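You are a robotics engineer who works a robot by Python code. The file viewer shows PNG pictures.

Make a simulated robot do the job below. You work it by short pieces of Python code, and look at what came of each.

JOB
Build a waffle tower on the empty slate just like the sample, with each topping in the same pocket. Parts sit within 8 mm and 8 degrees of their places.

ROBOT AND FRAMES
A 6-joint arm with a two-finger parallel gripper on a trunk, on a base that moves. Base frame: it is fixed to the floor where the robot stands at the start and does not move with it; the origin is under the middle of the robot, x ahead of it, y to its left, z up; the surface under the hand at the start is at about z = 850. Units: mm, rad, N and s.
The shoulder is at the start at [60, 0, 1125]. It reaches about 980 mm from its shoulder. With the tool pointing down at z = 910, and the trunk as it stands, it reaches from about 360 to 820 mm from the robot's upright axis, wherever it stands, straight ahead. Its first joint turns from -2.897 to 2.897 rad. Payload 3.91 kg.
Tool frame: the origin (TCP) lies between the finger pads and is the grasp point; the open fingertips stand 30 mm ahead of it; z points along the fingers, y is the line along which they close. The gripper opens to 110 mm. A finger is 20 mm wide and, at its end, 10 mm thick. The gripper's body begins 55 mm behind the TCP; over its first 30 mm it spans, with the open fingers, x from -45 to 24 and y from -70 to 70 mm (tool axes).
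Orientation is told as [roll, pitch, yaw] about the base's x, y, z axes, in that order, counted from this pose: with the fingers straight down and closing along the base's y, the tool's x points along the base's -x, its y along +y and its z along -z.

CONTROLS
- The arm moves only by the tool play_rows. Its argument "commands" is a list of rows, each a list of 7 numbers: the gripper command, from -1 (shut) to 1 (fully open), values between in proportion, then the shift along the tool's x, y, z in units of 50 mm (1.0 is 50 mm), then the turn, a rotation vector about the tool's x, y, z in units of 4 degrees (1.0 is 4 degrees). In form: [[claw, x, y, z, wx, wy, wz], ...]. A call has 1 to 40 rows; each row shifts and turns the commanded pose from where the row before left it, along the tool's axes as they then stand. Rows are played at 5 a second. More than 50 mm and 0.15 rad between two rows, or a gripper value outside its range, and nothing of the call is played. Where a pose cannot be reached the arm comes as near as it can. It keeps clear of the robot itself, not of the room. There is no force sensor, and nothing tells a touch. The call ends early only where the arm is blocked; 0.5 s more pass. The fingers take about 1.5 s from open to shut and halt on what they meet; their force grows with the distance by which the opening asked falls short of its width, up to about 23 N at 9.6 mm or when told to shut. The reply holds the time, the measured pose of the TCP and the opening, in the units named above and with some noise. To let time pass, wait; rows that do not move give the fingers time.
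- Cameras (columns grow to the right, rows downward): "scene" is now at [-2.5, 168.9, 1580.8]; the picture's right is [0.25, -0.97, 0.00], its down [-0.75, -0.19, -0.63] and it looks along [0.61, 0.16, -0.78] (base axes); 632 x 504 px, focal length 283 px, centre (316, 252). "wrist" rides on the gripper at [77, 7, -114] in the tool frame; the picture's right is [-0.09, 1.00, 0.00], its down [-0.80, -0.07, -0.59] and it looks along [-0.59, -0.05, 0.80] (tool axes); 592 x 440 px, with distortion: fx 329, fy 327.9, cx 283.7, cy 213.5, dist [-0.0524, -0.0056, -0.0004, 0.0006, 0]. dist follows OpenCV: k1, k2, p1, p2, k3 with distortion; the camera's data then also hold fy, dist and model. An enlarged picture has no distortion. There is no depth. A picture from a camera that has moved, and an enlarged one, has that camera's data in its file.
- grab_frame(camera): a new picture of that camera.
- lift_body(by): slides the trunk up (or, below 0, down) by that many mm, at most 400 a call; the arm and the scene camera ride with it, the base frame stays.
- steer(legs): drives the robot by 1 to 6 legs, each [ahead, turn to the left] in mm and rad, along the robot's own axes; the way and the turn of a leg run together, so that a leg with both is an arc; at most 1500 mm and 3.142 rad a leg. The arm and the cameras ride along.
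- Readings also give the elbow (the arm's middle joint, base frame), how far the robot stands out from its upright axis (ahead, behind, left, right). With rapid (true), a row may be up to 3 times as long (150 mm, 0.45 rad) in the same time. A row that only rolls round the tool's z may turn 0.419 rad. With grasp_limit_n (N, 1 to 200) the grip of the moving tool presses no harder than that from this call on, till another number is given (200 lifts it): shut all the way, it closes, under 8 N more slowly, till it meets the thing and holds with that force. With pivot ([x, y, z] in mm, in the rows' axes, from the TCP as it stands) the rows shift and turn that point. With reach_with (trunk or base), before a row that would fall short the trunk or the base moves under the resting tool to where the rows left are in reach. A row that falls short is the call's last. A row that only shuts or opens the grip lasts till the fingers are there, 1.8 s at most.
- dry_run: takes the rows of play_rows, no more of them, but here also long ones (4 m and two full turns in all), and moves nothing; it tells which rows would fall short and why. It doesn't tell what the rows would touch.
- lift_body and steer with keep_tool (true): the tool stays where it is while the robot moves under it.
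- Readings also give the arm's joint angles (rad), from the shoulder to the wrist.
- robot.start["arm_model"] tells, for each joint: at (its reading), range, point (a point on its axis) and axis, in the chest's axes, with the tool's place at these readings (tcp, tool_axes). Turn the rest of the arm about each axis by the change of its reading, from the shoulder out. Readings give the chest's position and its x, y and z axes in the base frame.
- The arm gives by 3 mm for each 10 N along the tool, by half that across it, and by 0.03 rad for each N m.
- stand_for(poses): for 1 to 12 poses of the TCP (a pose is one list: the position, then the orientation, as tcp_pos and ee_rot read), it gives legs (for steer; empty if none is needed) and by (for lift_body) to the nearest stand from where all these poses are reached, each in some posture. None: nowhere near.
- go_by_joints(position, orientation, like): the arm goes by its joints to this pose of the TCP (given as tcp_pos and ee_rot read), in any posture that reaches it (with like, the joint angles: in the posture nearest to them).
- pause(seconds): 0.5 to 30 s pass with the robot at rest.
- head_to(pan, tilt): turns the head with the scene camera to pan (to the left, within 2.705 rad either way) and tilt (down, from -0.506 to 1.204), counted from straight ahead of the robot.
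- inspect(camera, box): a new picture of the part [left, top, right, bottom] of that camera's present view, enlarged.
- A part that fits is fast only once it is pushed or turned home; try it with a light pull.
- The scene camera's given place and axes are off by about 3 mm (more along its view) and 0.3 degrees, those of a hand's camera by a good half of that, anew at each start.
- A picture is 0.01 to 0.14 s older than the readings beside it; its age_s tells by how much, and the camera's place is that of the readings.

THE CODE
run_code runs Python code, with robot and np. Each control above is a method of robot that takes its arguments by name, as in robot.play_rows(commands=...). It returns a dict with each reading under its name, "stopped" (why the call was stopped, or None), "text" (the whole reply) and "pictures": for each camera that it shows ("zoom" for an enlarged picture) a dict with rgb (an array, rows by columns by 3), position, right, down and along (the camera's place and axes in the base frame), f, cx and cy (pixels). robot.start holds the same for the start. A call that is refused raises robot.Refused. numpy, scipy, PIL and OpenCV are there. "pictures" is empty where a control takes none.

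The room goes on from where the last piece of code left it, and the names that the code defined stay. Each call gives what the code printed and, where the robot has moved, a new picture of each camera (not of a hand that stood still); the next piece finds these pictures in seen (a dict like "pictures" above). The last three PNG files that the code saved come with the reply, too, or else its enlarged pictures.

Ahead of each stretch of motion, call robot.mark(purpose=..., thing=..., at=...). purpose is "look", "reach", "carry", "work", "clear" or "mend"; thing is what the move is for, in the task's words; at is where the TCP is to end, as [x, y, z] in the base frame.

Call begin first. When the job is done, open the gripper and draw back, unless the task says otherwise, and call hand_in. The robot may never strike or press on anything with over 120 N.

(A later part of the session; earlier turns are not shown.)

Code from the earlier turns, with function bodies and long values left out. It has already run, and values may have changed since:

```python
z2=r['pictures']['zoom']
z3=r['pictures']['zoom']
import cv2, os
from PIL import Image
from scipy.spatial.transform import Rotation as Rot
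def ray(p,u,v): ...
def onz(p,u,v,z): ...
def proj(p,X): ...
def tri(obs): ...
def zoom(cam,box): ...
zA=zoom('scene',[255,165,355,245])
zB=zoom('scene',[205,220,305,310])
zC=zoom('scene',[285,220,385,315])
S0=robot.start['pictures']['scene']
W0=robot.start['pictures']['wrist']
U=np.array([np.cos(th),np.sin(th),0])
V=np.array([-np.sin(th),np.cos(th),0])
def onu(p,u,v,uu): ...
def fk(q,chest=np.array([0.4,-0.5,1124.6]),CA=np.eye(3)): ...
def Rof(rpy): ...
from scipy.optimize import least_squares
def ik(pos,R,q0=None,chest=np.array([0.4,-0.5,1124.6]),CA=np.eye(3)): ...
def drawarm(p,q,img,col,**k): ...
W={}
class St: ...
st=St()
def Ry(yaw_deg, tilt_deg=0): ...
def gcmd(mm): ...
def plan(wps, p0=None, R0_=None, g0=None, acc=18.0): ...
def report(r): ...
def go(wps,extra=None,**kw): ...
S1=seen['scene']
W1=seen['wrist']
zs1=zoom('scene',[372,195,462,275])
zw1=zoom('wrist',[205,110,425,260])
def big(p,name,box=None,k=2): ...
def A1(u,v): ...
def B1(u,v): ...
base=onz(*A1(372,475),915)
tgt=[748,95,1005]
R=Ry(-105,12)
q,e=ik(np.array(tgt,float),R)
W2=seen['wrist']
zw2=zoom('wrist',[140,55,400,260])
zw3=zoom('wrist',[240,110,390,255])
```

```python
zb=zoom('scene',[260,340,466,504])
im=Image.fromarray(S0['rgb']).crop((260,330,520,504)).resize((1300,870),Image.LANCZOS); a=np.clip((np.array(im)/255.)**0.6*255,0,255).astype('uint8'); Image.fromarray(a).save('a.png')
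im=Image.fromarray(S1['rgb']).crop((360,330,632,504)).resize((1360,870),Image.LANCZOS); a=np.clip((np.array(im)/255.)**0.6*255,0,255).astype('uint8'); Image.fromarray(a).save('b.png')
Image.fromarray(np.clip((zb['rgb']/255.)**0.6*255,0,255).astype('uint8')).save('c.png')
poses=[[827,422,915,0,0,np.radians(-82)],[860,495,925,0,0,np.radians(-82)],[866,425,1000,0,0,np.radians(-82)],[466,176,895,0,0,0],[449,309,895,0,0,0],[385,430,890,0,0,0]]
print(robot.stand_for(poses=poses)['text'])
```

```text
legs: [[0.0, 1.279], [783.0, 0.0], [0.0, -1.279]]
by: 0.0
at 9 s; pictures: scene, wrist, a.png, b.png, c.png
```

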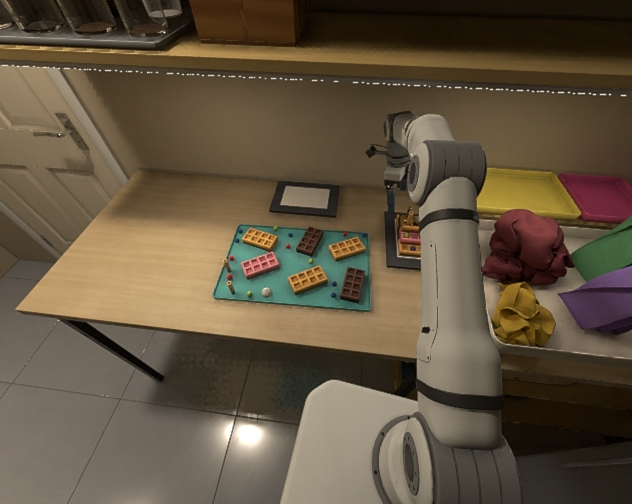

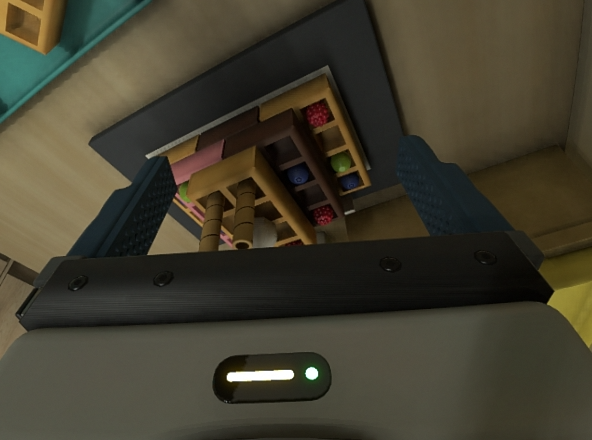

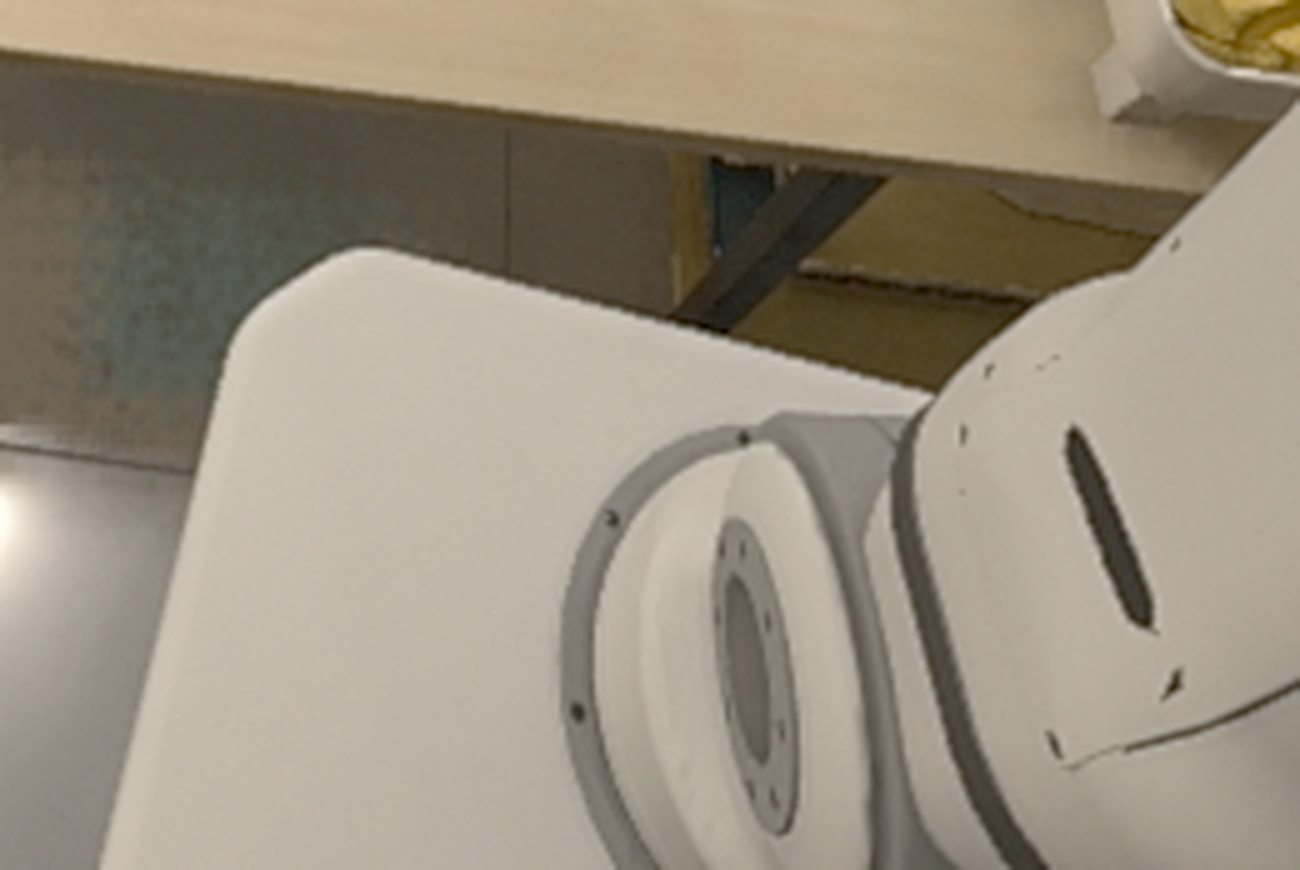

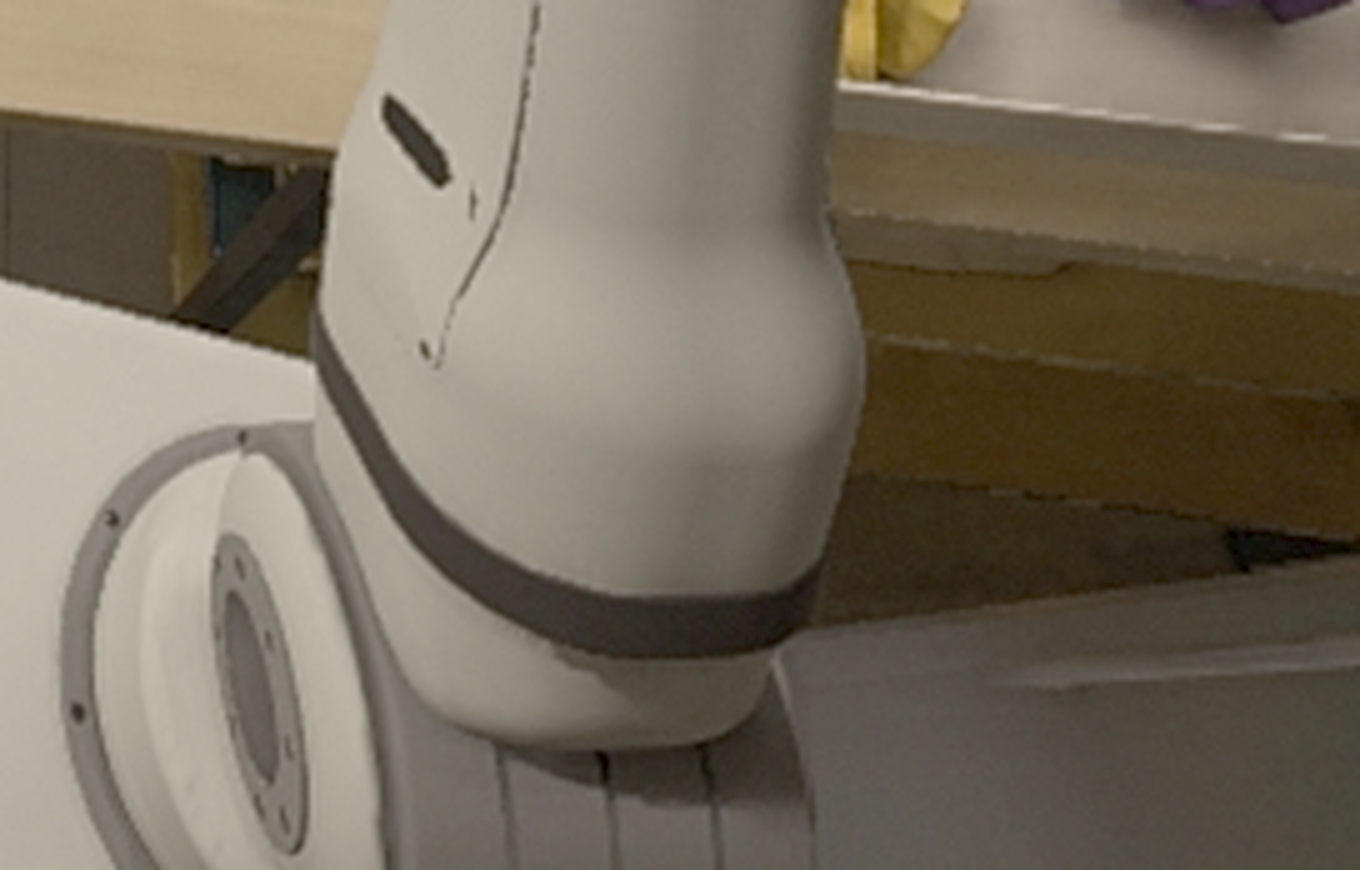

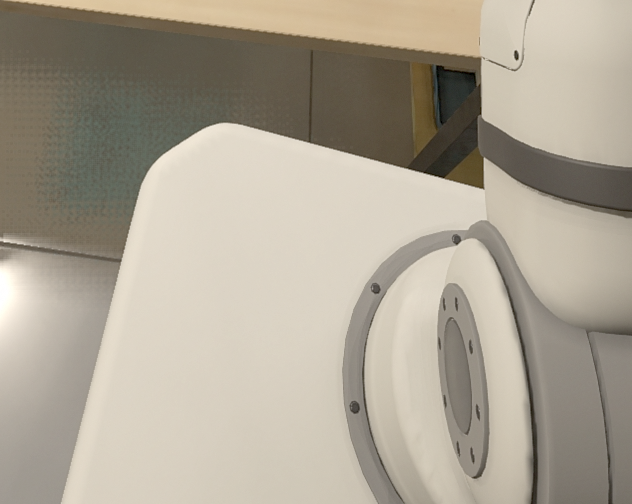

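```python
def uv(X): return np.array([X@U,X@V,X[2]])
print('left leg foot',uv(onz(S0,161,379,0)),uv(onz(S0,163,377,0)))
ringpx=[(343,385),(352,320),(380,268),(420,238),(450,230),(350,450),(376,500)]
for z in (300,400,450,500,600,700,800,900,950):
    P=np.array([onz(zb,u,v,z)[:2] for u,v in ringpx]);A=np.c_[2*P,np.ones(len(P))];s=np.linalg.lstsq(A,(P**2).sum(1),rcond=None)[0]
    print(z,'ring',s[:2],round(np.sqrt(s[2]+s[0]**2+s[1]**2),1),'edge',[onz(zb,u,v,z)[:2].round().tolist() for u,v in [(62,500),(140,190),(155,163),(210,125),(240,124),(480,188)]])
for u,v in [(408,167),(440,177),(478,88)]:
    print([uv(onu(zb,u,v,uu)).round().tolist() for uu in (340,380,420,500)])
print('floor thing',uv(onz(zb,414,150,0)),uv(onz(zb,412,65,0)))
print('edge',uv(onz(zb,0,1,855)),uv(onz(zb,478,59,855)))
```

```text
left leg foot [ 347.7 1028.     0. ] [ 358.5 1022.1    0. ]
300 ring [ 121.8 -188.8] 176.6 edge [[-85.0, 273.0], [234.0, 273.0], [271.0, 262.0], [337.0, 201.0], [348.0, 160.0], [348.0, -165.0]]
400 ring [ 112.1 -160.9] 162.8 edge [[-78.0, 265.0], [216.0, 265.0], [250.0, 255.0], [310.0, 198.0], [321.0, 161.0], [321.0, -139.0]]
450 ring [ 107.3 -146.9] 155.9 edge [[-75.0, 261.0], [207.0, 261.0], [239.0, 251.0], [297.0, 197.0], [307.0, 161.0], [307.0, -126.0]]
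500 ring [ 102.5 -133. ] 149.0 edge [[-72.0, 257.0], [197.0, 257.0], [228.0, 248.0], [284.0, 196.0], [294.0, 162.0], [294.0, -113.0]]
600 ring [  92.8 -105.1] 135.2 edge [[-65.0, 249.0], [179.0, 249.0], [207.0, 240.0], [257.0, 193.0], [266.0, 162.0], [266.0, -87.0]]
700 ring [ 83.1 -77.1] 121.4 edge [[-59.0, 241.0], [160.0, 240.0], [186.0, 233.0], [231.0, 191.0], [239.0, 163.0], [239.0, -61.0]]
800 ring [ 73.4 -49.2] 107.6 edge [[-52.0, 232.0], [142.0, 232.0], [164.0, 226.0], [204.0, 188.0], [211.0, 164.0], [212.0, -35.0]]
900 ring [ 63.7 -21.3] 93.8 edge [[-46.0, 224.0], [123.0, 224.0], [143.0, 218.0], [178.0, 186.0], [184.0, 164.0], [184.0, -9.0]]
950 ring [58.8 -7.3] 87.0 edge [[-43.0, 220.0], [114.0, 220.0], [132.0, 215.0], [165.0, 184.0], [170.0, 165.0], [170.0, 4.0]]
[[340.0, -119.0, 291.0], [380.0, -155.0, 130.0], [420.0, -191.0, -32.0], [500.0, -263.0, -355.0]]
[[340.0, -169.0, 260.0], [380.0, -212.0, 94.0], [420.0, -254.0, -71.0], [500.0, -338.0, -402.0]]
[[340.0, -120.0, 636.0], [380.0, -156.0, 518.0], [420.0, -192.0, 399.0], [500.0, -264.0, 162.0]]
floor thing [ 439.9 -195.4    0. ] [ 582.  -200.5    0. ]
edge [293.  347.4 855. ] [289.5 -55.8 855. ]
at 9 s; pictures: none, as the robot has not moved
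```

```python
def C2(u,v): return (zw2,(u+0.5)/2-0.5,(v+0.5)/2-0.5)
def Z3(u,v): return (z3,u,v)
def camR(p): return np.stack([p['right'],p['down'],p['along']],1)
CAL={'wrist':np.zeros(6),'scene':np.zeros(6)}
def corr(p,c):
    R=camR(p);uu,_,vt=np.linalg.svd(R);R=uu@vt
    q=dict(p);q['position']=p['position']+R@c[:3];R=R@Rot.from_rotvec(c[3:]/1000.).as_matrix()
    q['right'],q['down'],q['along']=R.T;return q
# model: m=[cx,cy,z0,yaw,L,Wd,H,pa,pb,s,D,PL,PW]
def mp(m,kind,*k):
    cx,cy,z0,yw,L,Wd,H,pa,pb,s,D,PL,PW=m
    if kind=='paper': a,b,z=k[0]*PL/2,k[1]*PW/2,0
    if kind=='c': off,lay,sa,sb=k; a,b,z=off*D+sa*Wd/2,sb*L/2,lay*H
    if kind=='k': off,lay,row,col,sa,sb=k; a,b,z=off*D+row*pa/2+sa*s/2,(2.5-col)*pb+sb*s/2,lay*H
    return np.array([cx+a*np.cos(yw)-b*np.sin(yw),cy+a*np.sin(yw)+b*np.cos(yw),z0+z])
OB=[(('paper',-1,1),[B1(229,202),C2(61,440),A1(187,1082),Z3(429,194)]),(('paper',1,1),[B1(1044,476),C2(840,53)]),(('paper',-1,-1),[B1(76,624),A1(866,1145),Z3(146,244)]),(('paper',1,-1),[C2(1022,499)]),
(('c',1,0,1,1),[B1(1022,490),C2(832,87)]),(('c',1,1,1,1),[B1(1052,557),C2(847,150)]),(('c',1,1,1,-1),[C2(1024,567)]),(('c',-1,0,-1,1),[B1(241,230),A1(213,1057)]),(('c',-1,1,-1,-1),[B1(82,692),A1(887,1037),Z3(145,290)]),(('c',-1,0,-1,-1),[A1(845,1116)]),
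(('c',-.5,1,-1,1),[B1(388,360),A1(238,830)]),(('c',.5,1,1,1),[B1(934,533),C2(688,239)]),(('c',.5,2,1,1),[B1(958,613),C2(693,315)]),(('c',-.5,2,-1,-1),[A1(915,802)]),
(('c',0,2,-1,1),[B1(548,502),C2(262,520),A1(262,601)]),(('c',0,3,-1,1),[B1(553,592),C2(238,613),A1(293,512)]),(('c',0,2,1,1),[B1(831,585),C2(533,400)]),(('c',0,3,1,1),[B1(853,675),C2(530,492)]),(('c',0,3,-1,-1),[A1(942,567)]),
(('k',0,3,-1,1,-1,1),[B1(567,626),C2(279,629),A1(322,486)]),(('k',0,3,-1,1,1,1),[B1(681,657),C2(380,588),A1(315,402)]),(('k',0,3,1,1,-1,1),[B1(703,664),C2(406,576),A1(311,375)]),(('k',0,3,1,1,1,1),[B1(814,692),C2(514,532),A1(303,299)]),
(('k',0,3,-1,4,-1,-1),[A1(907,533)]),(('k',0,3,1,4,-1,-1),[A1(888,427)]),(('k',0,3,1,1,1,-1),[C2(580,612)]),(('k',0,3,1,2,1,-1),[C2(650,702)]),
(('k',1,1,1,1,1,1),[B1(1018,577),C2(830,195)]),(('k',1,1,1,1,-1,1),[C2(720,245)]),(('k',1,1,1,1,1,-1),[C2(872,290)]),(('k',1,1,1,2,1,-1),[C2(918,393)]),(('k',1,1,1,4,1,-1),[C2(996,566)]),
(('k',.5,2,1,1,1,1),[B1(925,628),C2(680,357)]),(('k',.5,2,1,1,-1,1),[C2(570,404)]),(('k',.5,2,1,1,1,-1),[C2(731,446)]),(('k',.5,2,1,3,1,-1),[C2(837,628)]),
(('k',-1,1,-1,1,-1,1),[B1(251,334),A1(272,948),Z3(422,298)][:2]),(('k',-1,1,-1,1,1,1),[B1(357,368)]),(('k',-1,1,-1,1,1,-1),[B1(324,448),Z3(370,307)]),(('k',-1,1,-1,1,-1,-1),[B1(218,416),A1(393,960),Z3(357,267)]),(('k',-1,1,-1,1,-1,1),[Z3(411,258)]),
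(('k',-1,1,-1,3,-1,1),[B1(171,538),A1(577,978),Z3(278,280)]),(('k',-1,1,-1,3,-1,-1),[B1(142,608),A1(701,990),Z3(226,290)]),(('k',-1,1,-1,4,-1,-1),[B1(112,690),A1(855,1002),Z3(162,301)]),
(('k',-.5,2,-1,1,-1,1),[B1(404,474),A1(298,717)]),(('k',-.5,2,-1,1,1,1),[B1(513,505)]),(('k',-.5,2,-1,2,-1,-1),[B1(317,651),A1(572,742)]),(('k',-.5,2,-1,4,-1,-1),[A1(882,769)])]
def res0(x,show=False):
    m=x[:13];cw=x[13:19];cs=x[19:25];out=[]
    for key,obs in OB:
        X=mp(m,*key)
        for p,u,v in obs:
            q=corr(p,cs if p is zs1 else cw);e=(proj(q,X)[0]-[u,v])*np.linalg.norm(X-q['position'])/q['f'];out+=list(e/0.3)
            if show and np.abs(e).max()>0.7:print(key,(u,v),e)
    return np.r_[out,cw[:3]/1.5,cw[3:]/2.5,cs[:3]/3,cs[3:]/4]
s=least_squares(res0,np.r_[686,10,866,0.13,105,54,25,25,25,21,57,175,112,np.zeros(12)],loss='soft_l1')
np.set_printoptions(precision=2,suppress=True)
print(s.x[:13],np.degrees(s.x[3]),s.x[13:19],s.x[19:]);print(np.sqrt(np.mean(res0(s.x,True)**2))*0.3)
print(np.sqrt(np.diag(np.linalg.inv(s.jac.T@s.jac))))
M0=s.x.copy()
```

```text
[699.76  10.88 871.69   0.13 102.57  54.3   25.51  24.83  24.68  19.59
  56.62 174.5  111.06] 7.2906964293371885 [ 0.26  4.73 -0.81 -0.59  3.63  1.25] [ 4.   -2.97  9.07  0.02 -0.69 -1.04]
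('c', 1, 0, 1, 1) (510.75, 244.75) [-1.1  -0.83]
('c', 1, 1, 1, 1) (525.75, 278.25) [-0.05  2.36]
('c', 1, 1, 1, 1) (423.25, 74.75) [0.34 1.36]
('c', 1, 1, 1, -1) (511.75, 283.25) [0.26 1.25]
('c', -1, 0, -1, 1) (200.66666666666669, 382.0) [-0.25  1.4 ]
('c', -1, 1, -1, -1) (40.75, 345.75) [0.04 1.42]
('c', -1, 1, -1, -1) (425.3333333333333, 375.3333333333333) [ 0.09 -1.45]
('c', -1, 1, -1, -1) (145, 290) [0.63 0.81]
('c', -1, 0, -1, -1) (411.3333333333333, 401.6666666666667) [-1.3   1.57]
('c', -0.5, 1, -1, 1) (209.0, 306.3333333333333) [-0.35  1.54]
('c', 0.5, 1, 1, 1) (466.75, 266.25) [-1.14 -0.81]
('c', 0.5, 1, 1, 1) (343.75, 119.25) [ 0.   -0.97]
('c', 0.5, 2, 1, 1) (478.75, 306.25) [0.51 1.41]
('c', 0.5, 2, 1, 1) (346.25, 157.25) [0.24 1.13]
('c', -0.5, 2, -1, -1) (434.6666666666667, 297.0) [-0.12 -1.19]
('c', 0, 2, -1, 1) (273.75, 250.75) [-0.63 -1.44]
('c', 0, 2, -1, 1) (130.75, 259.75) [-0.03 -0.97]
('c', 0, 2, -1, 1) (217.0, 230.0) [-0.25  1.85]
('c', 0, 3, -1, 1) (118.75, 306.25) [-0.4   1.29]
('c', 0, 3, -1, 1) (227.33333333333331, 200.33333333333334) [ 0.69 -1.3 ]
('c', 0, 2, 1, 1) (415.25, 292.25) [-1.17 -1.1 ]
('c', 0, 2, 1, 1) (266.25, 199.75) [ 0.23 -1.09]
('c', 0, 3, 1, 1) (426.25, 337.25) [0.03 1.18]
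('c', 0, 3, 1, 1) (264.75, 245.75) [-0.23  0.99]
('c', 0, 3, -1, -1) (443.6666666666667, 218.66666666666666) [-0.13 -1.12]
('k', 0, 3, -1, 1, -1, 1) (283.25, 312.75) [ 0.75 -0.43]
('k', 0, 3, 1, 1, -1, 1) (351.25, 331.75) [ 1.04 -0.24]
('k', 0, 3, 1, 1, -1, 1) (233.33333333333331, 154.66666666666669) [0.15 0.8 ]
('k', -1, 1, -1, 1, 1, -1) (161.75, 223.75) [-0.65  0.71]
('k', -1, 1, -1, 1, -1, -1) (108.75, 207.75) [-0.07  0.9 ]
0.5770475633092417
[0.43 0.45 2.05 0.   0.54 0.34 0.14 0.22 0.12 0.13 0.27 0.78 0.52 0.82
 1.8  1.67 1.83 2.16 1.88 3.06 2.94 4.08 2.96 3.26 2.21]
at 9 s; pictures: none, as the robot has not moved
```

```python
def mp(m,kind,*k):
    cx,cy,z0,yw,L,Wd,H,pa,pb,s,D,PL,PW,Lb,Wb=m
    if kind=='paper': a,b,z=k[0]*PL/2,k[1]*PW/2,0
    if kind=='c':
        off,lay,sa,sb=k; own={1:1,-1:1,.5:2,-.5:2,0:3}[off]; l,w=(L,Wd) if lay==own else (Lb,Wb)
        a,b,z=off*D+sa*w/2,sb*l/2,lay*H
    if kind=='k': off,lay,row,col,sa,sb=k; a,b,z=off*D+row*pa/2+sa*s/2,(2.5-col)*pb+sb*s/2,lay*H
    return np.array([cx+a*np.cos(yw)-b*np.sin(yw),cy+a*np.sin(yw)+b*np.cos(yw),z0+z])
def res0(x,show=False):
    m=x[:15];cw=x[15:21];cs=x[21:27];out=[]
    for key,obs in OB:
        X=mp(m,*key)
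        for p,u,v in obs:
            q=corr(p,cs if p is zs1 else cw);e=(proj(q,X)[0]-[u,v])*np.linalg.norm(X-q['position'])/q['f'];out+=list(e/0.3)
            if show and np.abs(e).max()>0.6:print(key,(u,v),e)
    return np.r_[out,cw[:3]/1.2,cw[3:]/2.0,cs[:3]/[2,2,4],cs[3:]/4]
s=least_squares(res0,np.r_[686,10,866,0.13,105,54,25,25,25,21,57,175,112,105,54,np.zeros(12)],loss='soft_l1')
print(s.x[:15],np.degrees(s.x[3]),s.x[15:21],s.x[21:]);print(np.sqrt(np.mean(res0(s.x,True)**2))*0.3)
print(np.sqrt(np.diag(np.linalg.inv(s.jac.T@s.jac))))
M0=s.x.copy()
for p in (z3,zw1,W1,zw2,zw3,W2): print(p['position'],p['along']*1000,p['f'],p['cx'],p['cy'],p.get('fy'))
```

```text
[699.72  10.88 870.17   0.13 103.58  54.7   25.56  24.85  24.69  19.64
  56.63 174.62 111.16 101.69  53.7 ] 7.297647124004883 [ 0.16  3.66 -0.08 -0.84  3.82  1.06] [ 2.06 -1.31  9.87  0.65  1.27 -1.37]
('paper', -1, 1) (30.25, 219.75) [-0.61  0.05]
('c', 1, 0, 1, 1) (510.75, 244.75) [-1.8 -0.6]
('c', 1, 1, 1, 1) (525.75, 278.25) [0.29 2.04]
('c', 1, 1, 1, 1) (423.25, 74.75) [0.31 0.82]
('c', 1, 1, 1, -1) (511.75, 283.25) [0.52 1.45]
('c', -1, 0, -1, 1) (200.66666666666669, 382.0) [0.11 1.21]
('c', -1, 1, -1, -1) (40.75, 345.75) [-0.26  1.65]
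('c', -1, 1, -1, -1) (425.3333333333333, 375.3333333333333) [ 0.47 -1.25]
('c', -1, 1, -1, -1) (145, 290) [0.16 0.75]
('c', -1, 0, -1, -1) (411.3333333333333, 401.6666666666667) [-2.1   1.28]
('c', -0.5, 1, -1, 1) (209.0, 306.3333333333333) [0.03 1.35]
('c', 0.5, 1, 1, 1) (466.75, 266.25) [-1.78 -0.56]
('c', 0.5, 2, 1, 1) (478.75, 306.25) [0.86 1.13]
('c', 0.5, 2, 1, 1) (346.25, 157.25) [0.19 0.66]
('c', -0.5, 2, -1, -1) (434.6666666666667, 297.0) [ 0.27 -1.  ]
('c', 0, 2, -1, 1) (273.75, 250.75) [-0.58 -0.99]
('c', 0, 2, -1, 1) (130.75, 259.75) [ 0.56 -0.8 ]
('c', 0, 2, -1, 1) (217.0, 230.0) [0.14 1.66]
('c', 0, 3, -1, 1) (118.75, 306.25) [-0.87  1.04]
('c', 0, 3, -1, 1) (227.33333333333331, 200.33333333333334) [ 0.16 -1.24]
('c', 0, 2, 1, 1) (415.25, 292.25) [-1.76 -0.83]
('c', 0, 2, 1, 1) (266.25, 199.75) [ 0.2  -0.64]
('c', 0, 3, 1, 1) (426.25, 337.25) [0.38 0.96]
('c', 0, 3, -1, -1) (443.6666666666667, 218.66666666666666) [ 0.28 -0.94]
('k', 0, 3, -1, 1, -1, 1) (283.25, 312.75) [ 0.7 -0.4]
('k', 0, 3, 1, 1, -1, 1) (351.25, 331.75) [ 0.98 -0.22]
('k', 0, 3, 1, 1, -1, 1) (233.33333333333331, 154.66666666666669) [0.06 0.79]
('k', 0, 3, -1, 4, -1, -1) (432.0, 207.33333333333334) [0.16 0.6 ]
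('k', -1, 1, -1, 1, 1, -1) (161.75, 223.75) [-0.65  0.72]
('k', -1, 1, -1, 1, -1, -1) (108.75, 207.75) [-0.1  0.9]
0.555180235364546
[0.34 0.4  1.83 0.   0.53 0.45 0.13 0.22 0.11 0.12 0.24 0.67 0.46 0.49
 0.39 0.72 1.6  1.15 1.66 1.97 1.65 2.44 2.12 3.44 2.42 2.81 1.95]
[ 345.    87.7 1234.3] [ 590.9  -53.6 -804.9] 1207.4 458.4 216.0 None
[ 553.1  211.9 1147. ] [ 335.8 -587.9 -735.9] 874.4 210.9 299.2 None
[ 553.1  211.9 1147. ] [ 335.8 -587.9 -735.9] 329.0 283.7 213.5 327.9
[ 780.   189.4 1101.1] [-240.6 -708.5 -663.4] 694.9 326.3 344.2 None
[ 780.   189.4 1101.1] [-240.6 -708.5 -663.4] 995.0 200.0 317.2 None
[ 780.   189.4 1101.1] [-240.6 -708.5 -663.4] 329.0 283.7 213.5 327.9
at 9 s; pictures: none, as the robot has not moved
```

```python
def res0(x,show=False):
    m=x[:15];cw=x[15:21];cs=x[21:27];out=[]
    for key,obs in OB:
        if key[0]=='c':continue
        X=mp(m,*key)
        for p,u,v in obs:
            q=corr(p,cs if p is zs1 else cw);e=(proj(q,X)[0]-[u,v])*np.linalg.norm(X-q['position'])/q['f'];out+=list(e/0.25)
            if show and np.abs(e).max()>0.4:print(key,(u,v),e)
    return np.r_[out,cw[:3]/1.2,cw[3:]/2.0,cs[:3]/[2,2,4],cs[3:]/4,(m[[4,5,13,14]]-[104,54,104,54])]
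s=least_squares(res0,np.r_[686,10,866,0.13,105,54,25,25,25,21,57,175,112,105,54,np.zeros(12)],loss='soft_l1')
print(s.x[:15],np.degrees(s.x[3]),s.x[15:21],s.x[21:]);print(np.sqrt(np.mean(res0(s.x,True)**2))*0.25)
print(np.sqrt(np.diag(np.linalg.inv(s.jac.T@s.jac))))
M0=s.x.copy();m=M0[:15]
Rm=Rot.from_euler('z',m[3]).as_matrix()
for key,obs in OB:
    if key[0]=='c' and len(obs)>1:
        X,e=tri([(corr(p,M0[21:] if p is zs1 else M0[15:21]),u,v) for p,u,v in obs]);print(key,Rm.T@(X-m[:3])-[key[1]*m[10],0,0],np.round(e,1))
```

```text
[699.53  10.72 869.79   0.13 104.    54.    25.86  24.83  24.77  19.64
  56.67 174.7  111.27 104.    54.  ] 7.3092335063865015 [-0.11  4.54 -0.34  1.86  4.08  1.01] [ 1.61 -0.61  7.69  1.85  1.    0.28]
('paper', 1, 1) (521.75, 237.75) [-0.51 -0.2 ]
('k', 0, 3, -1, 1, -1, 1) (283.25, 312.75) [ 0.72 -0.22]
('k', 0, 3, 1, 1, -1, 1) (351.25, 331.75) [ 1.   -0.02]
('k', 0, 3, 1, 1, -1, 1) (233.33333333333331, 154.66666666666669) [0.04 0.74]
('k', 0.5, 2, 1, 1, 1, 1) (462.25, 313.75) [-0.32  0.48]
('k', -1, 1, -1, 1, 1, -1) (161.75, 223.75) [-0.67  0.63]
('k', -1, 1, -1, 1, -1, -1) (108.75, 207.75) [-0.09  0.81]
('k', -1, 1, -1, 1, -1, 1) (411, 258) [-0.46 -0.18]
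0.2541391092244465
[0.34 0.37 1.85 0.   1.   1.   0.12 0.19 0.11 0.11 0.23 0.63 0.44 1.
 1.   0.69 1.62 1.19 1.68 1.88 1.58 2.19 1.85 3.33 2.28 2.57 1.8 ]
('c', 1, 0, 1, 1) [27.28 52.21  2.67] [0.2 0.2]
('c', 1, 1, 1, 1) [27.29 52.23 24.  ] [0.4 0.4]
('c', -1, 0, -1, 1) [-27.12  51.96   2.32] [0.3 0.3]
('c', -1, 1, -1, -1) [-27.13 -52.18  23.66] [0.4 0.1 0.5]
('c', -0.5, 1, -1, 1) [-26.99  51.73  27.97] [0.3 0.3]
('c', 0.5, 1, 1, 1) [27.29 52.21 28.44] [0.3 0.3]
('c', 0.5, 2, 1, 1) [27.04 51.66 49.95] [0. 0.]
('c', 0, 2, -1, 1) [-26.62  51.63  53.78] [0.1 0.1 0.1]
('c', 0, 3, -1, 1) [-27.21  51.41  75.79] [0.4 0.2 0.3]
('c', 0, 2, 1, 1) [27.38 52.33 54.35] [0.2 0.2]
('c', 0, 3, 1, 1) [27.34 51.63 75.93] [0.2 0.2]
at 9 s; pictures: none, as the robot has not moved
```

```python
CAL['scene']=M0[21:]*0.7;CAL['wrist']=M0[15:21]*0.5
th=np.radians(7.4); U=np.array([np.cos(th),np.sin(th),0]); V=np.array([-np.sin(th),np.cos(th),0])
cs=lambda p:corr(p,CAL['scene']); cw=lambda p:corr(p,CAL['wrist'])
IT={'b1':(zB,234,64),'b2':(zB,215,116),'b3':(zB,515,85),'b4':(zC,472,81),'b5':(zC,313,339),'b6':(zC,308,398),'r1':(zB,186,214),'r2':(zB,174,319),'r3':(zB,502,147),'r4':(zC,370,77),'gr1':(zB,431,49),'gr2':(zC,189,220),'gr3':(zB,286,415),'cream':(zB,381,408),'s1':(zB,173,286),'s2':(zB,194,408)}
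POS={k:onz(cs(p),u,v,868 if k[0]!='s' else 861) for k,(p,u,v) in IT.items()}
for k,X in POS.items():print(k,uv(X).round(0))
WC={'g3':(zC,[(283,139),(436,89),(477,151),(321,204)]),'g2':(zC,[(67,304),(236,241),(277,312),(104,380)]),'c2':(zC,[(382,247),(476,267),(443,423),(343,401)]),'c1':(zC,[(178,33),(256,54),(192,172),(110,149)]),'g1':(zB,[(290,44),(444,92),(401,154),(242,105)]),'p':(zB,[(237,240),(417,178),(451,246),(269,314)])}
for k,(p,c) in WC.items():
    W[k]=np.array([onz(cs(p),*a,883) for a in c]);c=W[k];print(k,uv(c.mean(0)).round(),[round(float(np.linalg.norm(c[i]-c[(i+1)%4])),1) for i in range(4)])
pap=np.array([onz(cs(zA),u,v,868) for u,v in [(161,250),(455,274),(472,154),(196,133)]]);print(np.array([uv(x) for x in pap]),uv(pap.mean(0)))
print('edge',uv(onz(cs(zb),0,1,856)),uv(onz(cs(zb),478,59,856)),uv(onz(cs(S0),19,309,856)))
import matplotlib;matplotlib.use('Agg');import matplotlib.pyplot as plt
fig,ax=plt.subplots(figsize=(11,11))
for k,c in W.items():
    c=np.array([uv(x) for x in list(c)+[c[0]]]);ax.plot(c[:,1],c[:,0]);ax.text(c[:4,1].mean(),c[:4,0].mean(),k)
for k,X in POS.items():
    x=uv(X);ax.add_patch(plt.Circle((x[1],x[0]),16 if k=='cream' else 8.5,fill=False));ax.text(x[1]-9,x[0],k)
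c=np.array([uv(x) for x in list(pap)+[pap[0]]]);ax.plot(c[:,1],c[:,0])
c=np.array([uv(onz(cs(z2),u,v,864)) for u,v in [(27,366),(582,410),(576,140),(118,110),(27,366)]]);ax.plot(c[:,1],c[:,0])
ax.set_aspect('equal');ax.invert_xaxis();ax.grid();fig.savefig('map.png',bbox_inches='tight')
```

```text
b1 [657. 505. 868.]
b2 [614. 504. 868.]
b3 [660. 331. 868.]
b4 [690.  82. 868.]
b5 [483. 167. 868.]
b6 [445. 167. 868.]
r1 [540. 499. 868.]
r2 [470. 483. 868.]
r3 [611. 330. 868.]
r4 [686. 147. 868.]
gr1 [684. 388. 868.]
gr2 [557. 247. 868.]
gr3 [419. 407. 868.]
cream [429. 360. 868.]
s1 [495. 493. 861.]
s2 [421. 458. 861.]
g3 [617. 138. 883.] [105.0, 54.3, 104.1, 54.1]
g2 [484. 247. 883.] [103.9, 53.7, 103.4, 54.0]
c2 [485. 114. 883.] [54.1, 104.2, 53.4, 104.9]
c1 [638. 260. 883.] [53.3, 104.7, 52.8, 105.3]
g1 [624. 426. 883.] [104.6, 52.2, 104.3, 53.9]
p [520. 399. 883.] [104.1, 53.3, 102.8, 55.0]
[[808.39 395.77 868.  ]
 [808.42 220.31 868.  ]
 [920.12 220.29 868.  ]
 [919.98 395.76 868.  ]] [864.23 308.03 868.  ]
edge [293.76 347.28 856.  ] [292.84 -53.39 856.  ] [ 300.39 1044.55  856.  ]
Traceback (most recent call last):
  File "code16", line 13, in <module>
    import matplotlib;matplotlib.use('Agg');import matplotlib.pyplot as plt
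    ^^^^^^^^^^^^^^^^^
ModuleNotFoundError: No module named 'matplotlib'
at 9 s; pictures: none, as the robot has not moved
```

```python
def UV(u,v,z): return U*u+V*v+np.array([0,0,z])
a=np.arctan2(130,-10)
legs=[[0,float(a+th)],[float(np.hypot(130,10)),0],[float(85*a),float(-a)],[24,0]];print(legs)
robot.mark(purpose='reach',thing='chocolate waffle',at=UV(625,255,1015).tolist())
r=go([dict(p=[660,130,1020],R=Ry(-70,6),r=70,v=40),dict(p=[525,35,1015],R=Ry(-15),g=gcmd(80),v=40)])
if not r['stopped']:
    r=robot.steer(legs=legs);print(r['text'])
```

```text
[[0, 1.776722582712255], [130.38404810405297, 0], [140.04329853549734, -1.6475682180646747], [24, 0]]
t 20.7 tcp [526.0, 33.2, 1016.3] rot [-0.1, -0.3, -14.7] gap 80.2 err [1.0, -1.8, 1.3] [-0.18, -0.25, 0.27] stopped None elbow [253.8, 13.0, 1479.1] chest [0.5, -0.5, 1124.6]
t: 31.4
tcp_pos: [580.6, 368.3, 1016.3]
ee_rot: [-0.003, 0.002, -0.121]
finger_gap: 80.2
joint angles: [-0.073, 0.414, 0.0, 2.014, -0.003, 0.716, 0.333]
elbow: [316.1, 310.9, 1475.9]
trunk travel left (down, up): [-550.0, 60.0]
robot x, y, heading: [66.2, 261.7, 0.141]
stands out: [574.0, 260.0, 263.0, 263.0]
chest position: [67.0, 263.2, 1124.3]
chest axes: [[0.9906, 0.1366, 0.0002], [-0.1366, 0.9906, -0.0002], [-0.0002, 0.0001, 1.0]]
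head pan, tilt: [0.25, 0.888]
at 31 s; pictures: scene, wrist
```

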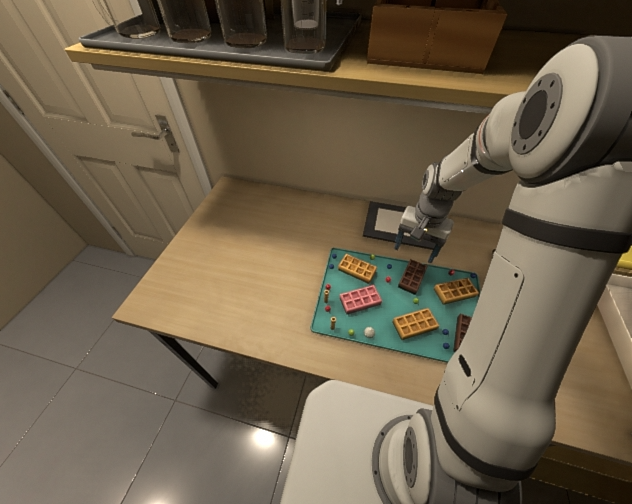

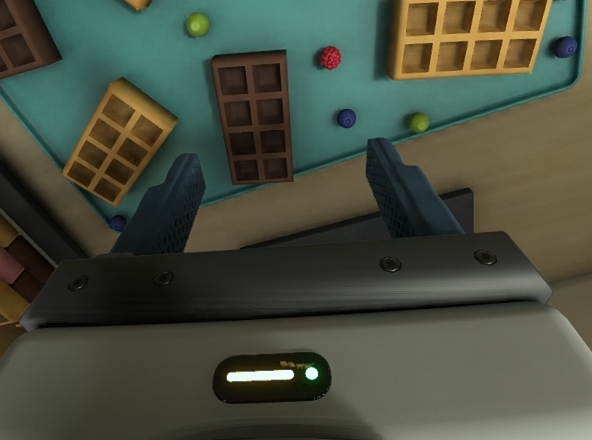

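```python
def sync(r):
    st.p=np.array(r['tcp_pos'],float);st.R=Rof(r['ee_rot']);st.last=r
r3=r; sync(r)
S3=seen['scene'];W3=seen['wrist']
from scipy.ndimage import map_coordinates,gaussian_filter
PIT,PK,WL,WW,WH=25.,19.8,105.,55.,26.
def wsegs(rows=(-1,1),cols=(1,2,3,4),pk=None,pit=None):
    pk=pk or PK;pit=pit or PIT;out=[]
    for rw in rows:
        for c in cols:
            a,b=(c-2.5)*pit,rw*pit/2;h=pk/2
            C=[(a-h,b-h),(a+h,b-h),(a+h,b+h),(a-h,b+h)]
            for i in range(4):out.append((np.array(C[i]+(0,)),np.array(C[(i+1)%4]+(0,))))
    return out
def Tw(x): return Rot.from_euler('z',x[3]).as_matrix(),np.array(x[:3])
def edgepts(p,segs,R,t,search,n=5,mask=None,sig=1.0,thr=1.5):
    img=gaussian_filter(np.log(p['rgb'].astype(float)+12),(sig,sig,0))*60;H_,W_=img.shape[:2];out=[]
    for si,(a,b) in enumerate(segs):
        fs=np.linspace(0.2,0.8,n);X=np.array([R@(a+(b-a)*f)+t for f in fs]);P=proj(p,X)
        d=P[-1]-P[0];d/=np.linalg.norm(d);nn=np.array([-d[1],d[0]])
        sp=search*p['f']/np.linalg.norm(X[0]-p['position']);o=np.arange(-sp-1,sp+1.01,0.25)
        for f,q in zip(fs,P):
            if not(sp+3<q[0]<W_-sp-3 and sp+3<q[1]<H_-sp-3):continue
            if mask is not None and not mask(q):continue
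            prof=0
            for tt in (-2,-1,0,1,2):
                pts=q+o[:,None]*nn+tt*d
                prof=prof+np.stack([map_coordinates(img[...,c],[pts[:,1],pts[:,0]],order=1) for c in range(3)],1)/5
            g=np.linalg.norm(prof[4:]-prof[:-4],axis=1);k=int(np.argmax(g))
            if g[k]<thr or k in(0,len(g)-1):continue
            w=np.clip(g[max(k-4,0):k+5]-0.6*g[k],0,None);off=(o[2:-2][max(k-4,0):k+5]*w).sum()/w.sum()
            out.append((si,f,q+off*nn,nn))
    return out
def eres(p,segs,R,t,E):
    X=np.array([R@(segs[si][0]+(segs[si][1]-segs[si][0])*f)+t for si,f,_,_ in E]);P=proj(p,X)
    return np.array([(P[i]-e[2])@e[3] for i,e in enumerate(E)])*np.linalg.norm(X-p['position'],axis=1)/p['f']
def fitw(p,x0,free=(0,1,2,3),segs=None,searches=(2.4,1.5,0.9),mask=None,name=None,tilt=False):
    segs=segs or wsegs();x=np.r_[np.array(x0,float)[:4],0,0];free=list(free)+([4,5] if tilt else [])
    def TT(x): return Rot.from_euler('z',x[3]).as_matrix()@Rot.from_rotvec([x[4],x[5],0]).as_matrix(),x[:3]
    for sr in searches:
        E=edgepts(p,segs,*TT(x),sr,mask=mask)
        def f(y):
            z=x.copy();z[free]=y;return eres(p,segs,*TT(z),E)
        s=least_squares(f,x[free],loss='cauchy',f_scale=0.15*sr+0.05,x_scale=np.array([1,1,1,.02,.02,.02])[free]);x[free]=s.x
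    if name is not None:
        im=p['rgb'].copy();R,t=TT(x)
        for a,b in segs:
            P=proj(p,[R@a+t,R@b+t]);cv2.line(im,tuple((P[0]*16).astype(int).tolist()),tuple((P[1]*16).astype(int).tolist()),(0,255,255),1,cv2.LINE_AA,4)
        name.append(im)
    return (x if tilt else x[:4]),E,float(np.median(np.abs(s.fun)))
def zoomat(cam,X,half,ref=None):
    ref=ref or robot.grab_frame(camera=cam)['pictures'][cam]
    c=proj(ref,X)[0];h=half*ref['f']/((np.array(X)-ref['position'])@ref['along']);H_,W_=ref['rgb'].shape[:2]
    return zoom(cam,[int(max(c[0]-h,0)),int(max(c[1]-h,0)),int(min(c[0]+h,W_)),int(min(c[1]+h,H_))])
def sheet(ims,name,cols=2):
    h=max(i.shape[0] for i in ims);w=max(i.shape[1] for i in ims);rows=(len(ims)+cols-1)//cols
    A=np.zeros((rows*h,min(cols,len(ims))*w,3),'uint8')
    for k,i in enumerate(ims):A[k//cols*h:k//cols*h+i.shape[0],k%cols*w:k%cols*w+i.shape[1]]=i
    Image.fromarray(A).save(name)
WX={}
for k,c in W.items():
    d=(c[1]-c[0]+c[2]-c[3]) if np.linalg.norm(c[1]-c[0])>80 else (c[0]-c[3]+c[1]-c[2])
    WX[k]=np.r_[c.mean(0)[:2],885,np.arctan2(d[1],d[0])]
ims=[];ZW3={}
for k in ('c1','g3','g1'):
    ZW3[k]=zoomat('wrist',WX[k][:3],68,W3)
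    q=cw(ZW3[k]);im=q['rgb'].copy();R,t=Tw(WX[k])
    for a,b in wsegs():
        P=proj(q,[R@a+t,R@b+t]);cv2.line(im,tuple(P[0].astype(int).tolist()),tuple(P[1].astype(int).tolist()),(0,255,255),1)
    ims.append(im)
zT3=zoom('scene',[305,235,455,365]);q=cs(zT3);im=q['rgb'].copy()
for k in WX:
    R,t=Tw(WX[k])
    for a,b in wsegs():
        P=proj(q,[R@a+t,R@b+t]);cv2.line(im,tuple(P[0].astype(int).tolist()),tuple(P[1].astype(int).tolist()),(0,255,255),1)
ims.append(im);sheet(ims,'a.png')
```

```text
at 31 s; pictures: a.png
```

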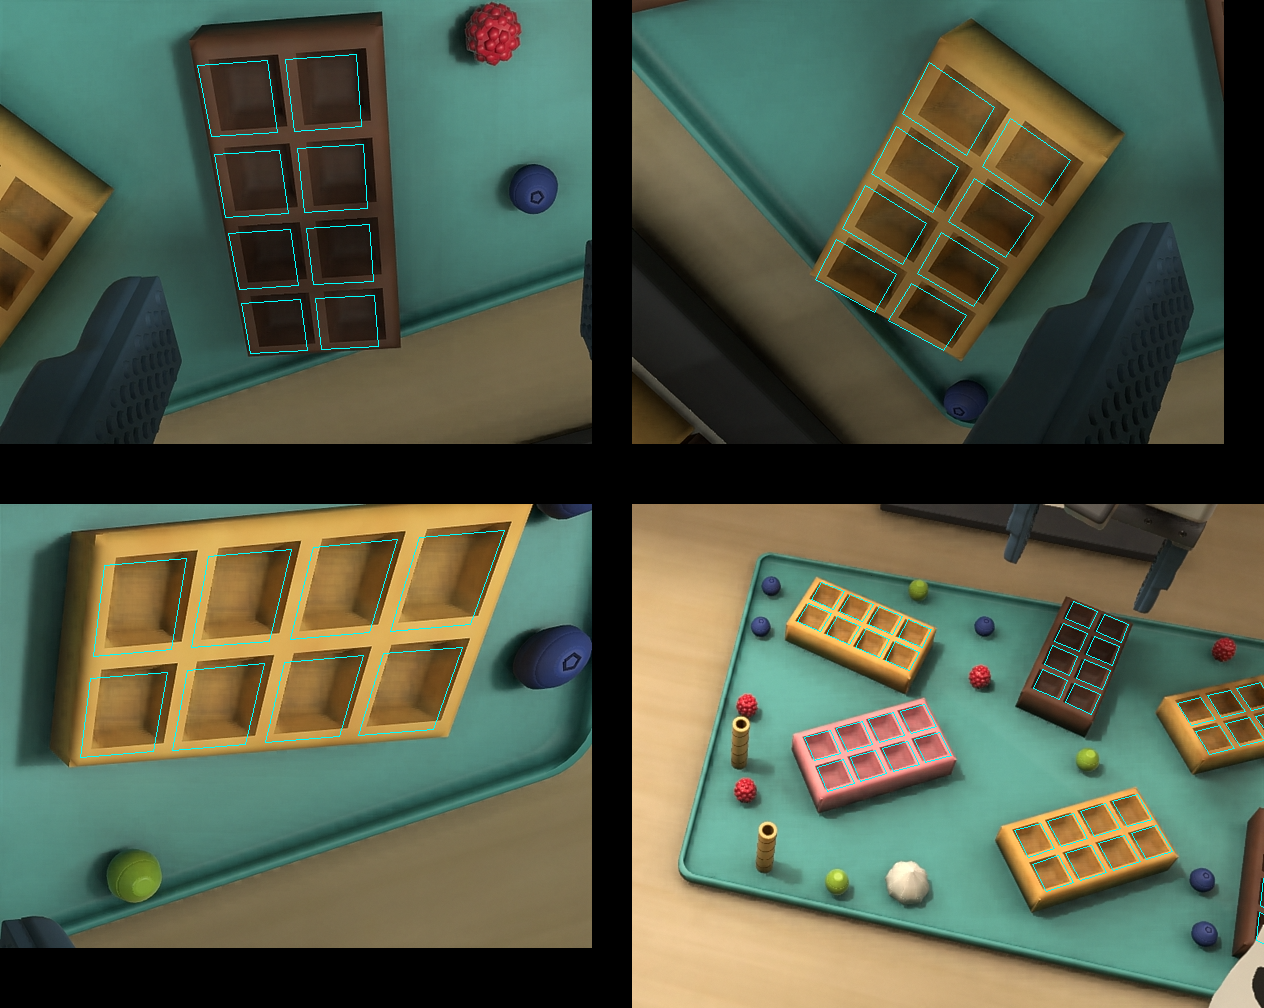

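```python
ZW3['g1']=ZW3['g1']
zS3={k:zoomat('scene',WX[k][:3],72,S3) for k in ('c1','g1','p','g2')}
zW0=W0
VIEWS=[] # (group,cam,pic,waffle,E)
ims=[]
def addview(grp,cam,p,k,x0,**kw):
    q=corr(p,CAL[cam]);x,E,e=fitw(q,x0,name=ims,**kw);print(grp,k,x[:3],round(np.degrees(x[3]),2),len(E),round(e,3));VIEWS.append((grp,cam,p,k,E));return x
for k in ('c1','g3','g1'):
    x0=WX[k].copy();x0[:2]+=np.array([-1.5,2.5]);addview('W3','wrist',ZW3[k],k,x0)
for k in zS3: addview('S3','scene',zS3[k],k,WX[k],free=(0,1,3))
for k,p in (('g1',zB),('p',zB),('c1',zC),('g2',zC),('g3',zC),('c2',zC)): addview('S0','scene',p,k,WX[k],free=(0,1,3))
for k in ('c2','g2'): addview('W0','wrist',W0,k,WX[k],free=(0,1,3))
sheet(ims[:3]+ims[3:4]+ims[-2:],'a.png')
```

```text
W3 c1 [599.07 342.73 881.76] -7.89 160 0.065
W3 g3 [594.91 218.47 882.42] -53.68 159 0.058
W3 g1 [563.48 506.39 881.38] -97.29 160 0.099
S3 c1 [599.33 342.17 885.  ] -7.99 160 0.084
S3 g1 [564.14 505.13 885.  ] -97.46 160 0.076
S3 p [463.94 465.23 885.  ] -50.45 160 0.115
S3 g2 [448.35 309.12 885.  ] -51.14 160 0.099
S0 g1 [564.11 503.42 885.  ] -97.42 160 0.091
S0 p [463.77 463.4  885.  ] -50.44 160 0.124
S0 c1 [599.31 340.52 885.  ] -7.93 160 0.075
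S0 g2 [448.18 307.25 885.  ] -51.11 160 0.099
S0 g3 [595.02 216.6  885.  ] -53.72 160 0.073
S0 c2 [466.19 175.4  885.  ] -0.88 160 0.096
W0 c2 [464.92 173.93 885.  ] -0.94 160 0.232
W0 g2 [446.99 305.37 885.  ] -51.25 160 0.274
at 31 s; pictures: a.png
```

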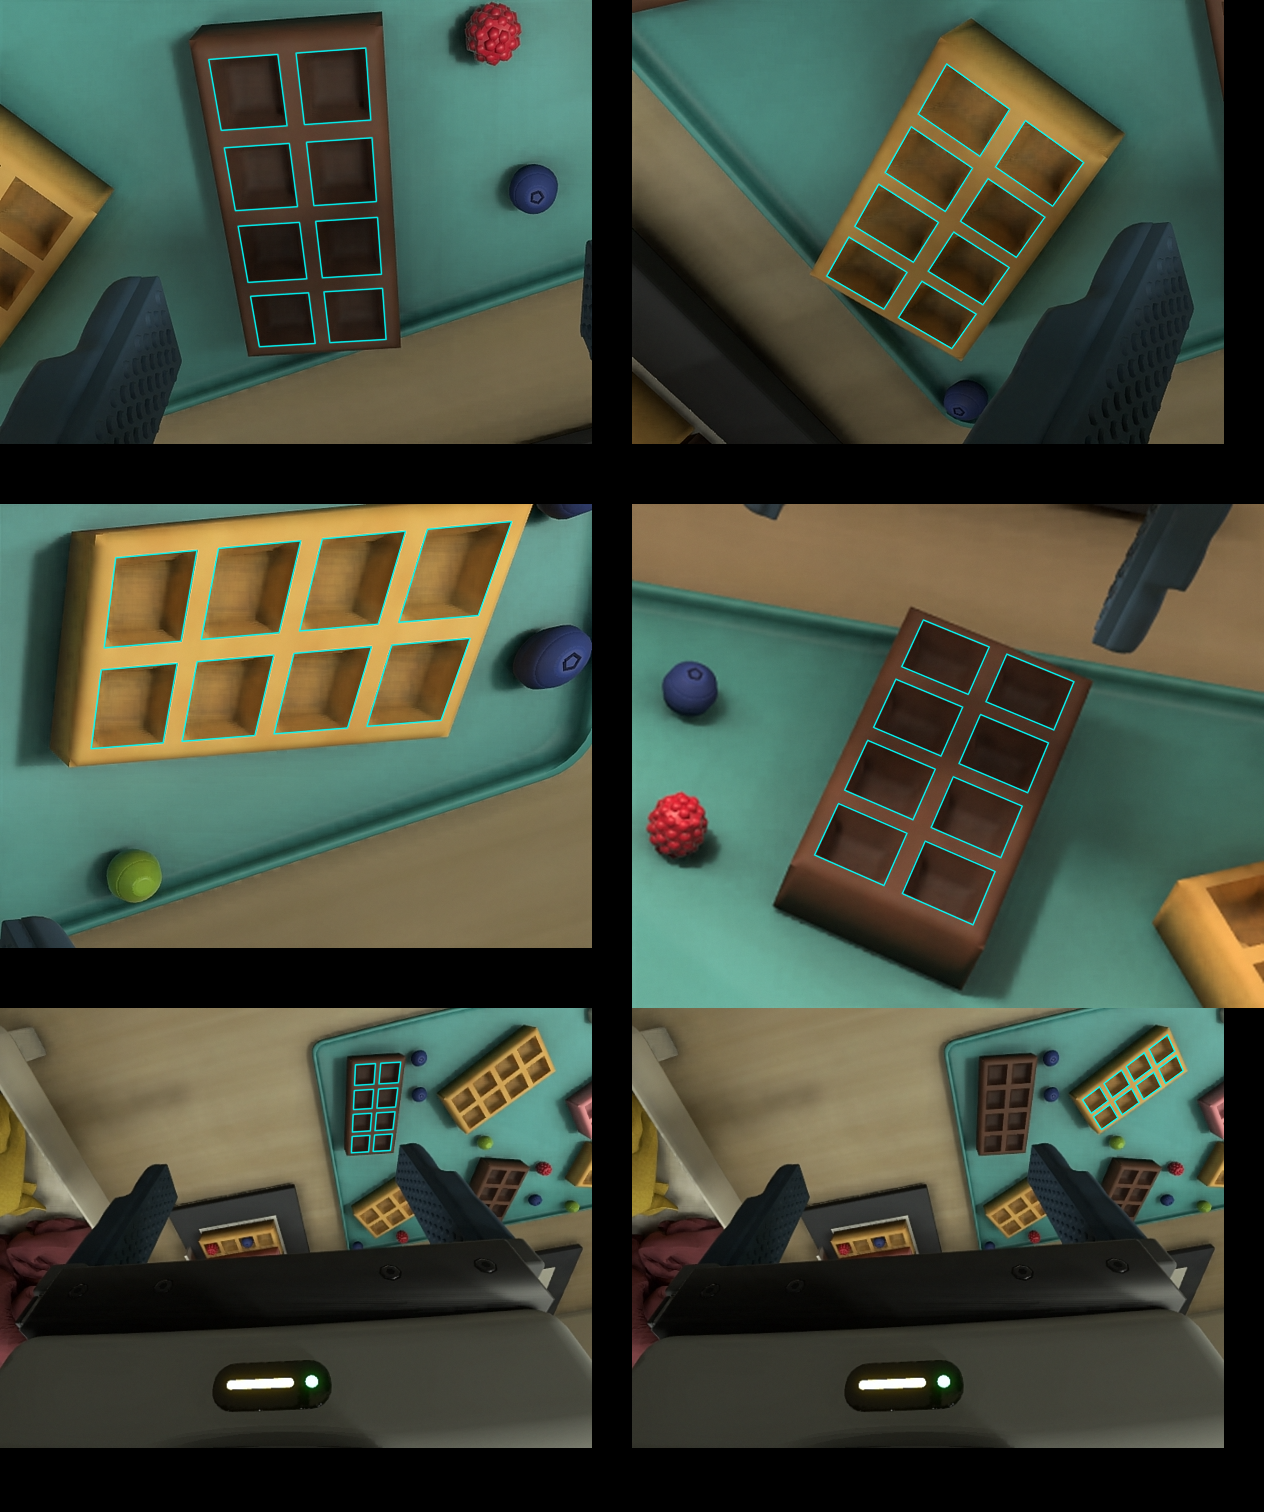

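```python
def grp_of(p): return 'S1' if p is zs1 else 'W1' if p is zw1 else 'W2' if p is zw2 else 'W0'
def BA(show=True):
    names=list(WX);groups=sorted(set([v[0] for v in VIEWS]+['S1','W1','W2','W0']))
    def unpack(x):
        d={};d['w']={k:x[3*i:3*i+3] for i,k in enumerate(names)};o=18
        d['z'],d['pit'],d['pk']=x[o:o+3];o+=3
        d['wrist']=x[o:o+6];d['scene']=x[o+6:o+12];o+=12
        d['m']=x[o:o+8];o+=8
        d['g']={g:x[o+6*i:o+6*i+6] for i,g in enumerate(groups)};return d
    def f(x):
        d=unpack(x);segs=wsegs(pk=d['pk'],pit=d['pit']);out=[]
        for g,cam,p,k,E in VIEWS:
            w=d['w'][k];R,t=Tw([w[0],w[1],d['z'],w[2]]);out.append(eres(corr(p,d[cam]+d['g'][g]),segs,R,t,E[2::5])/0.15)
        c=d['m'];m=[c[0],c[1],c[2],c[3],105,55,c[4],d['pit'],d['pit'],d['pk'],c[5],c[6],c[7],105,55]
        for key,obs in OB:
            if key[0]=='c':continue
            X=mp(m,*key)
            for p,u,v in obs:
                g=grp_of(p);q=corr(p,d['scene' if g[0]=='S' else 'wrist']+d['g'][g]);out.append((proj(q,X)[0]-[u,v])*np.linalg.norm(X-q['position'])/q['f']/0.3)
        out+=[d['wrist']/[1.2,1.2,1.5,2,2,2],d['scene']/[2,2,4,4,4,4]]+[d['g'][g]/([.4,.4,.4,1.5,1.5,1.5] if g[0]=='W' else [.4,.4,.4,.7,.7,.7]) for g in groups]
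        return np.concatenate(out)
    x0=np.r_[np.concatenate([WX[k][[0,1,3]] for k in names]),883,25,19.8,CAL['wrist'],CAL['scene'],699.5,10.7,868,0.127,26,57,175,112,np.zeros(6*len(groups))]
    s=least_squares(f,x0,loss='soft_l1',x_scale='jac');d=unpack(s.x);sd=unpack(np.sqrt(np.diag(np.linalg.inv(s.jac.T@s.jac))))
    for k in ('z','pit','pk','wrist','scene','m'):print(k,np.round(d[k],2),'+-',np.round(sd[k],2))
    for g in groups:print(g,d['g'][g])
    for k in names:print(k,d['w'][k][:2],np.degrees(d['w'][k][2]))
    return d
D0=BA()
```

```text
z 880.07 +- 1.39
pit 25.04 +- 0.04
pk 19.88 +- 0.04
wrist [ 0.18  0.22 -0.45  0.62  2.81  0.73] +- [0.57 0.94 1.11 1.27 1.34 1.28]
scene [-0.7   1.02  1.23 -1.14 -0.79  0.03] +- [0.98 1.22 1.54 0.95 1.03 1.15]
m [699.57  11.1  864.2    0.13  26.1   57.39 176.77 112.48] +- [0.59 0.55 1.43 0.   0.09 0.18 0.46 0.31]
S0 [ 0.2  -0.07 -0.04 -0.51  0.37 -0.24]
S1 [ 0.02 -0.05 -0.    0.18  0.04  0.08]
S3 [-0.28  0.17  0.05  0.22 -0.47  0.15]
W0 [ 0.38 -0.51  0.01 -0.04  1.5  -0.57]
W1 [ 0.05  0.08  0.11 -0.02 -0.48 -0.39]
W2 [-0.01  0.03 -0.21 -0.17  0.34  0.19]
W3 [-0.42  0.28  0.05  0.61 -0.02  1.64]
g3 [593.61 218.15] -53.72174895826598
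g2 [445.78 309.48] -51.141974529020096
c2 [464.04 176.47] -0.8236804718514926
c1 [597.75 343.06] -7.934118908100173
g1 [562.2  507.26] -97.37116962669786
p [461.34 466.95] -50.41248908885206
at 31 s; pictures: none, as the robot has not moved
```

```python
CAL['wrist']=D0['wrist'].copy();CAL['scene']=D0['scene'].copy();PK=19.9
for k in WX: WX[k]=np.r_[D0['w'][k][:2],D0['z'],D0['w'][k][2]]
def rsegs(a,b):
    C=[(-a/2,-b/2,0),(a/2,-b/2,0),(a/2,b/2,0),(-a/2,b/2,0)];out=[]
    for i in range(4):
        A,B=np.array(C[i],float),np.array(C[(i+1)%4],float)
        for j in range(4):out.append((A+(B-A)*j/4,A+(B-A)*(j+1)/4))
    return out
ims=[];q=corr(zA,CAL['scene']+D0['g']['S0'])
c=np.mean([onz(q,u,v,864.2) for u,v in [(161,250),(455,274),(472,154),(196,133)]],0)
SL,E,e=fitw(q,[c[0],c[1],864.2,th],free=(0,1,3),segs=rsegs(112.5,176.8),name=ims);print(SL,np.degrees(SL[3]),e,uv(SL[:3]))
print('slate',[uv(onz(q,u,v,864.2)).round(1).tolist() for u,v in [(90,287),(512,322),(534,127),(150,98)]])
zS3s=zoom('scene',[360,40,520,165]);ims.append(zS3s['rgb']);sheet(ims,'a.png')
```

```text
[815.19 419.84 864.2    0.13] 7.272346855795807 0.09165783009385887 [862.48 311.35 864.2 ]
slate [[769.7, 434.0, 864.2], [770.1, 186.3, 864.2], [950.2, 185.9, 864.2], [950.2, 435.6, 864.2]]
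at 31 s; pictures: a.png
```

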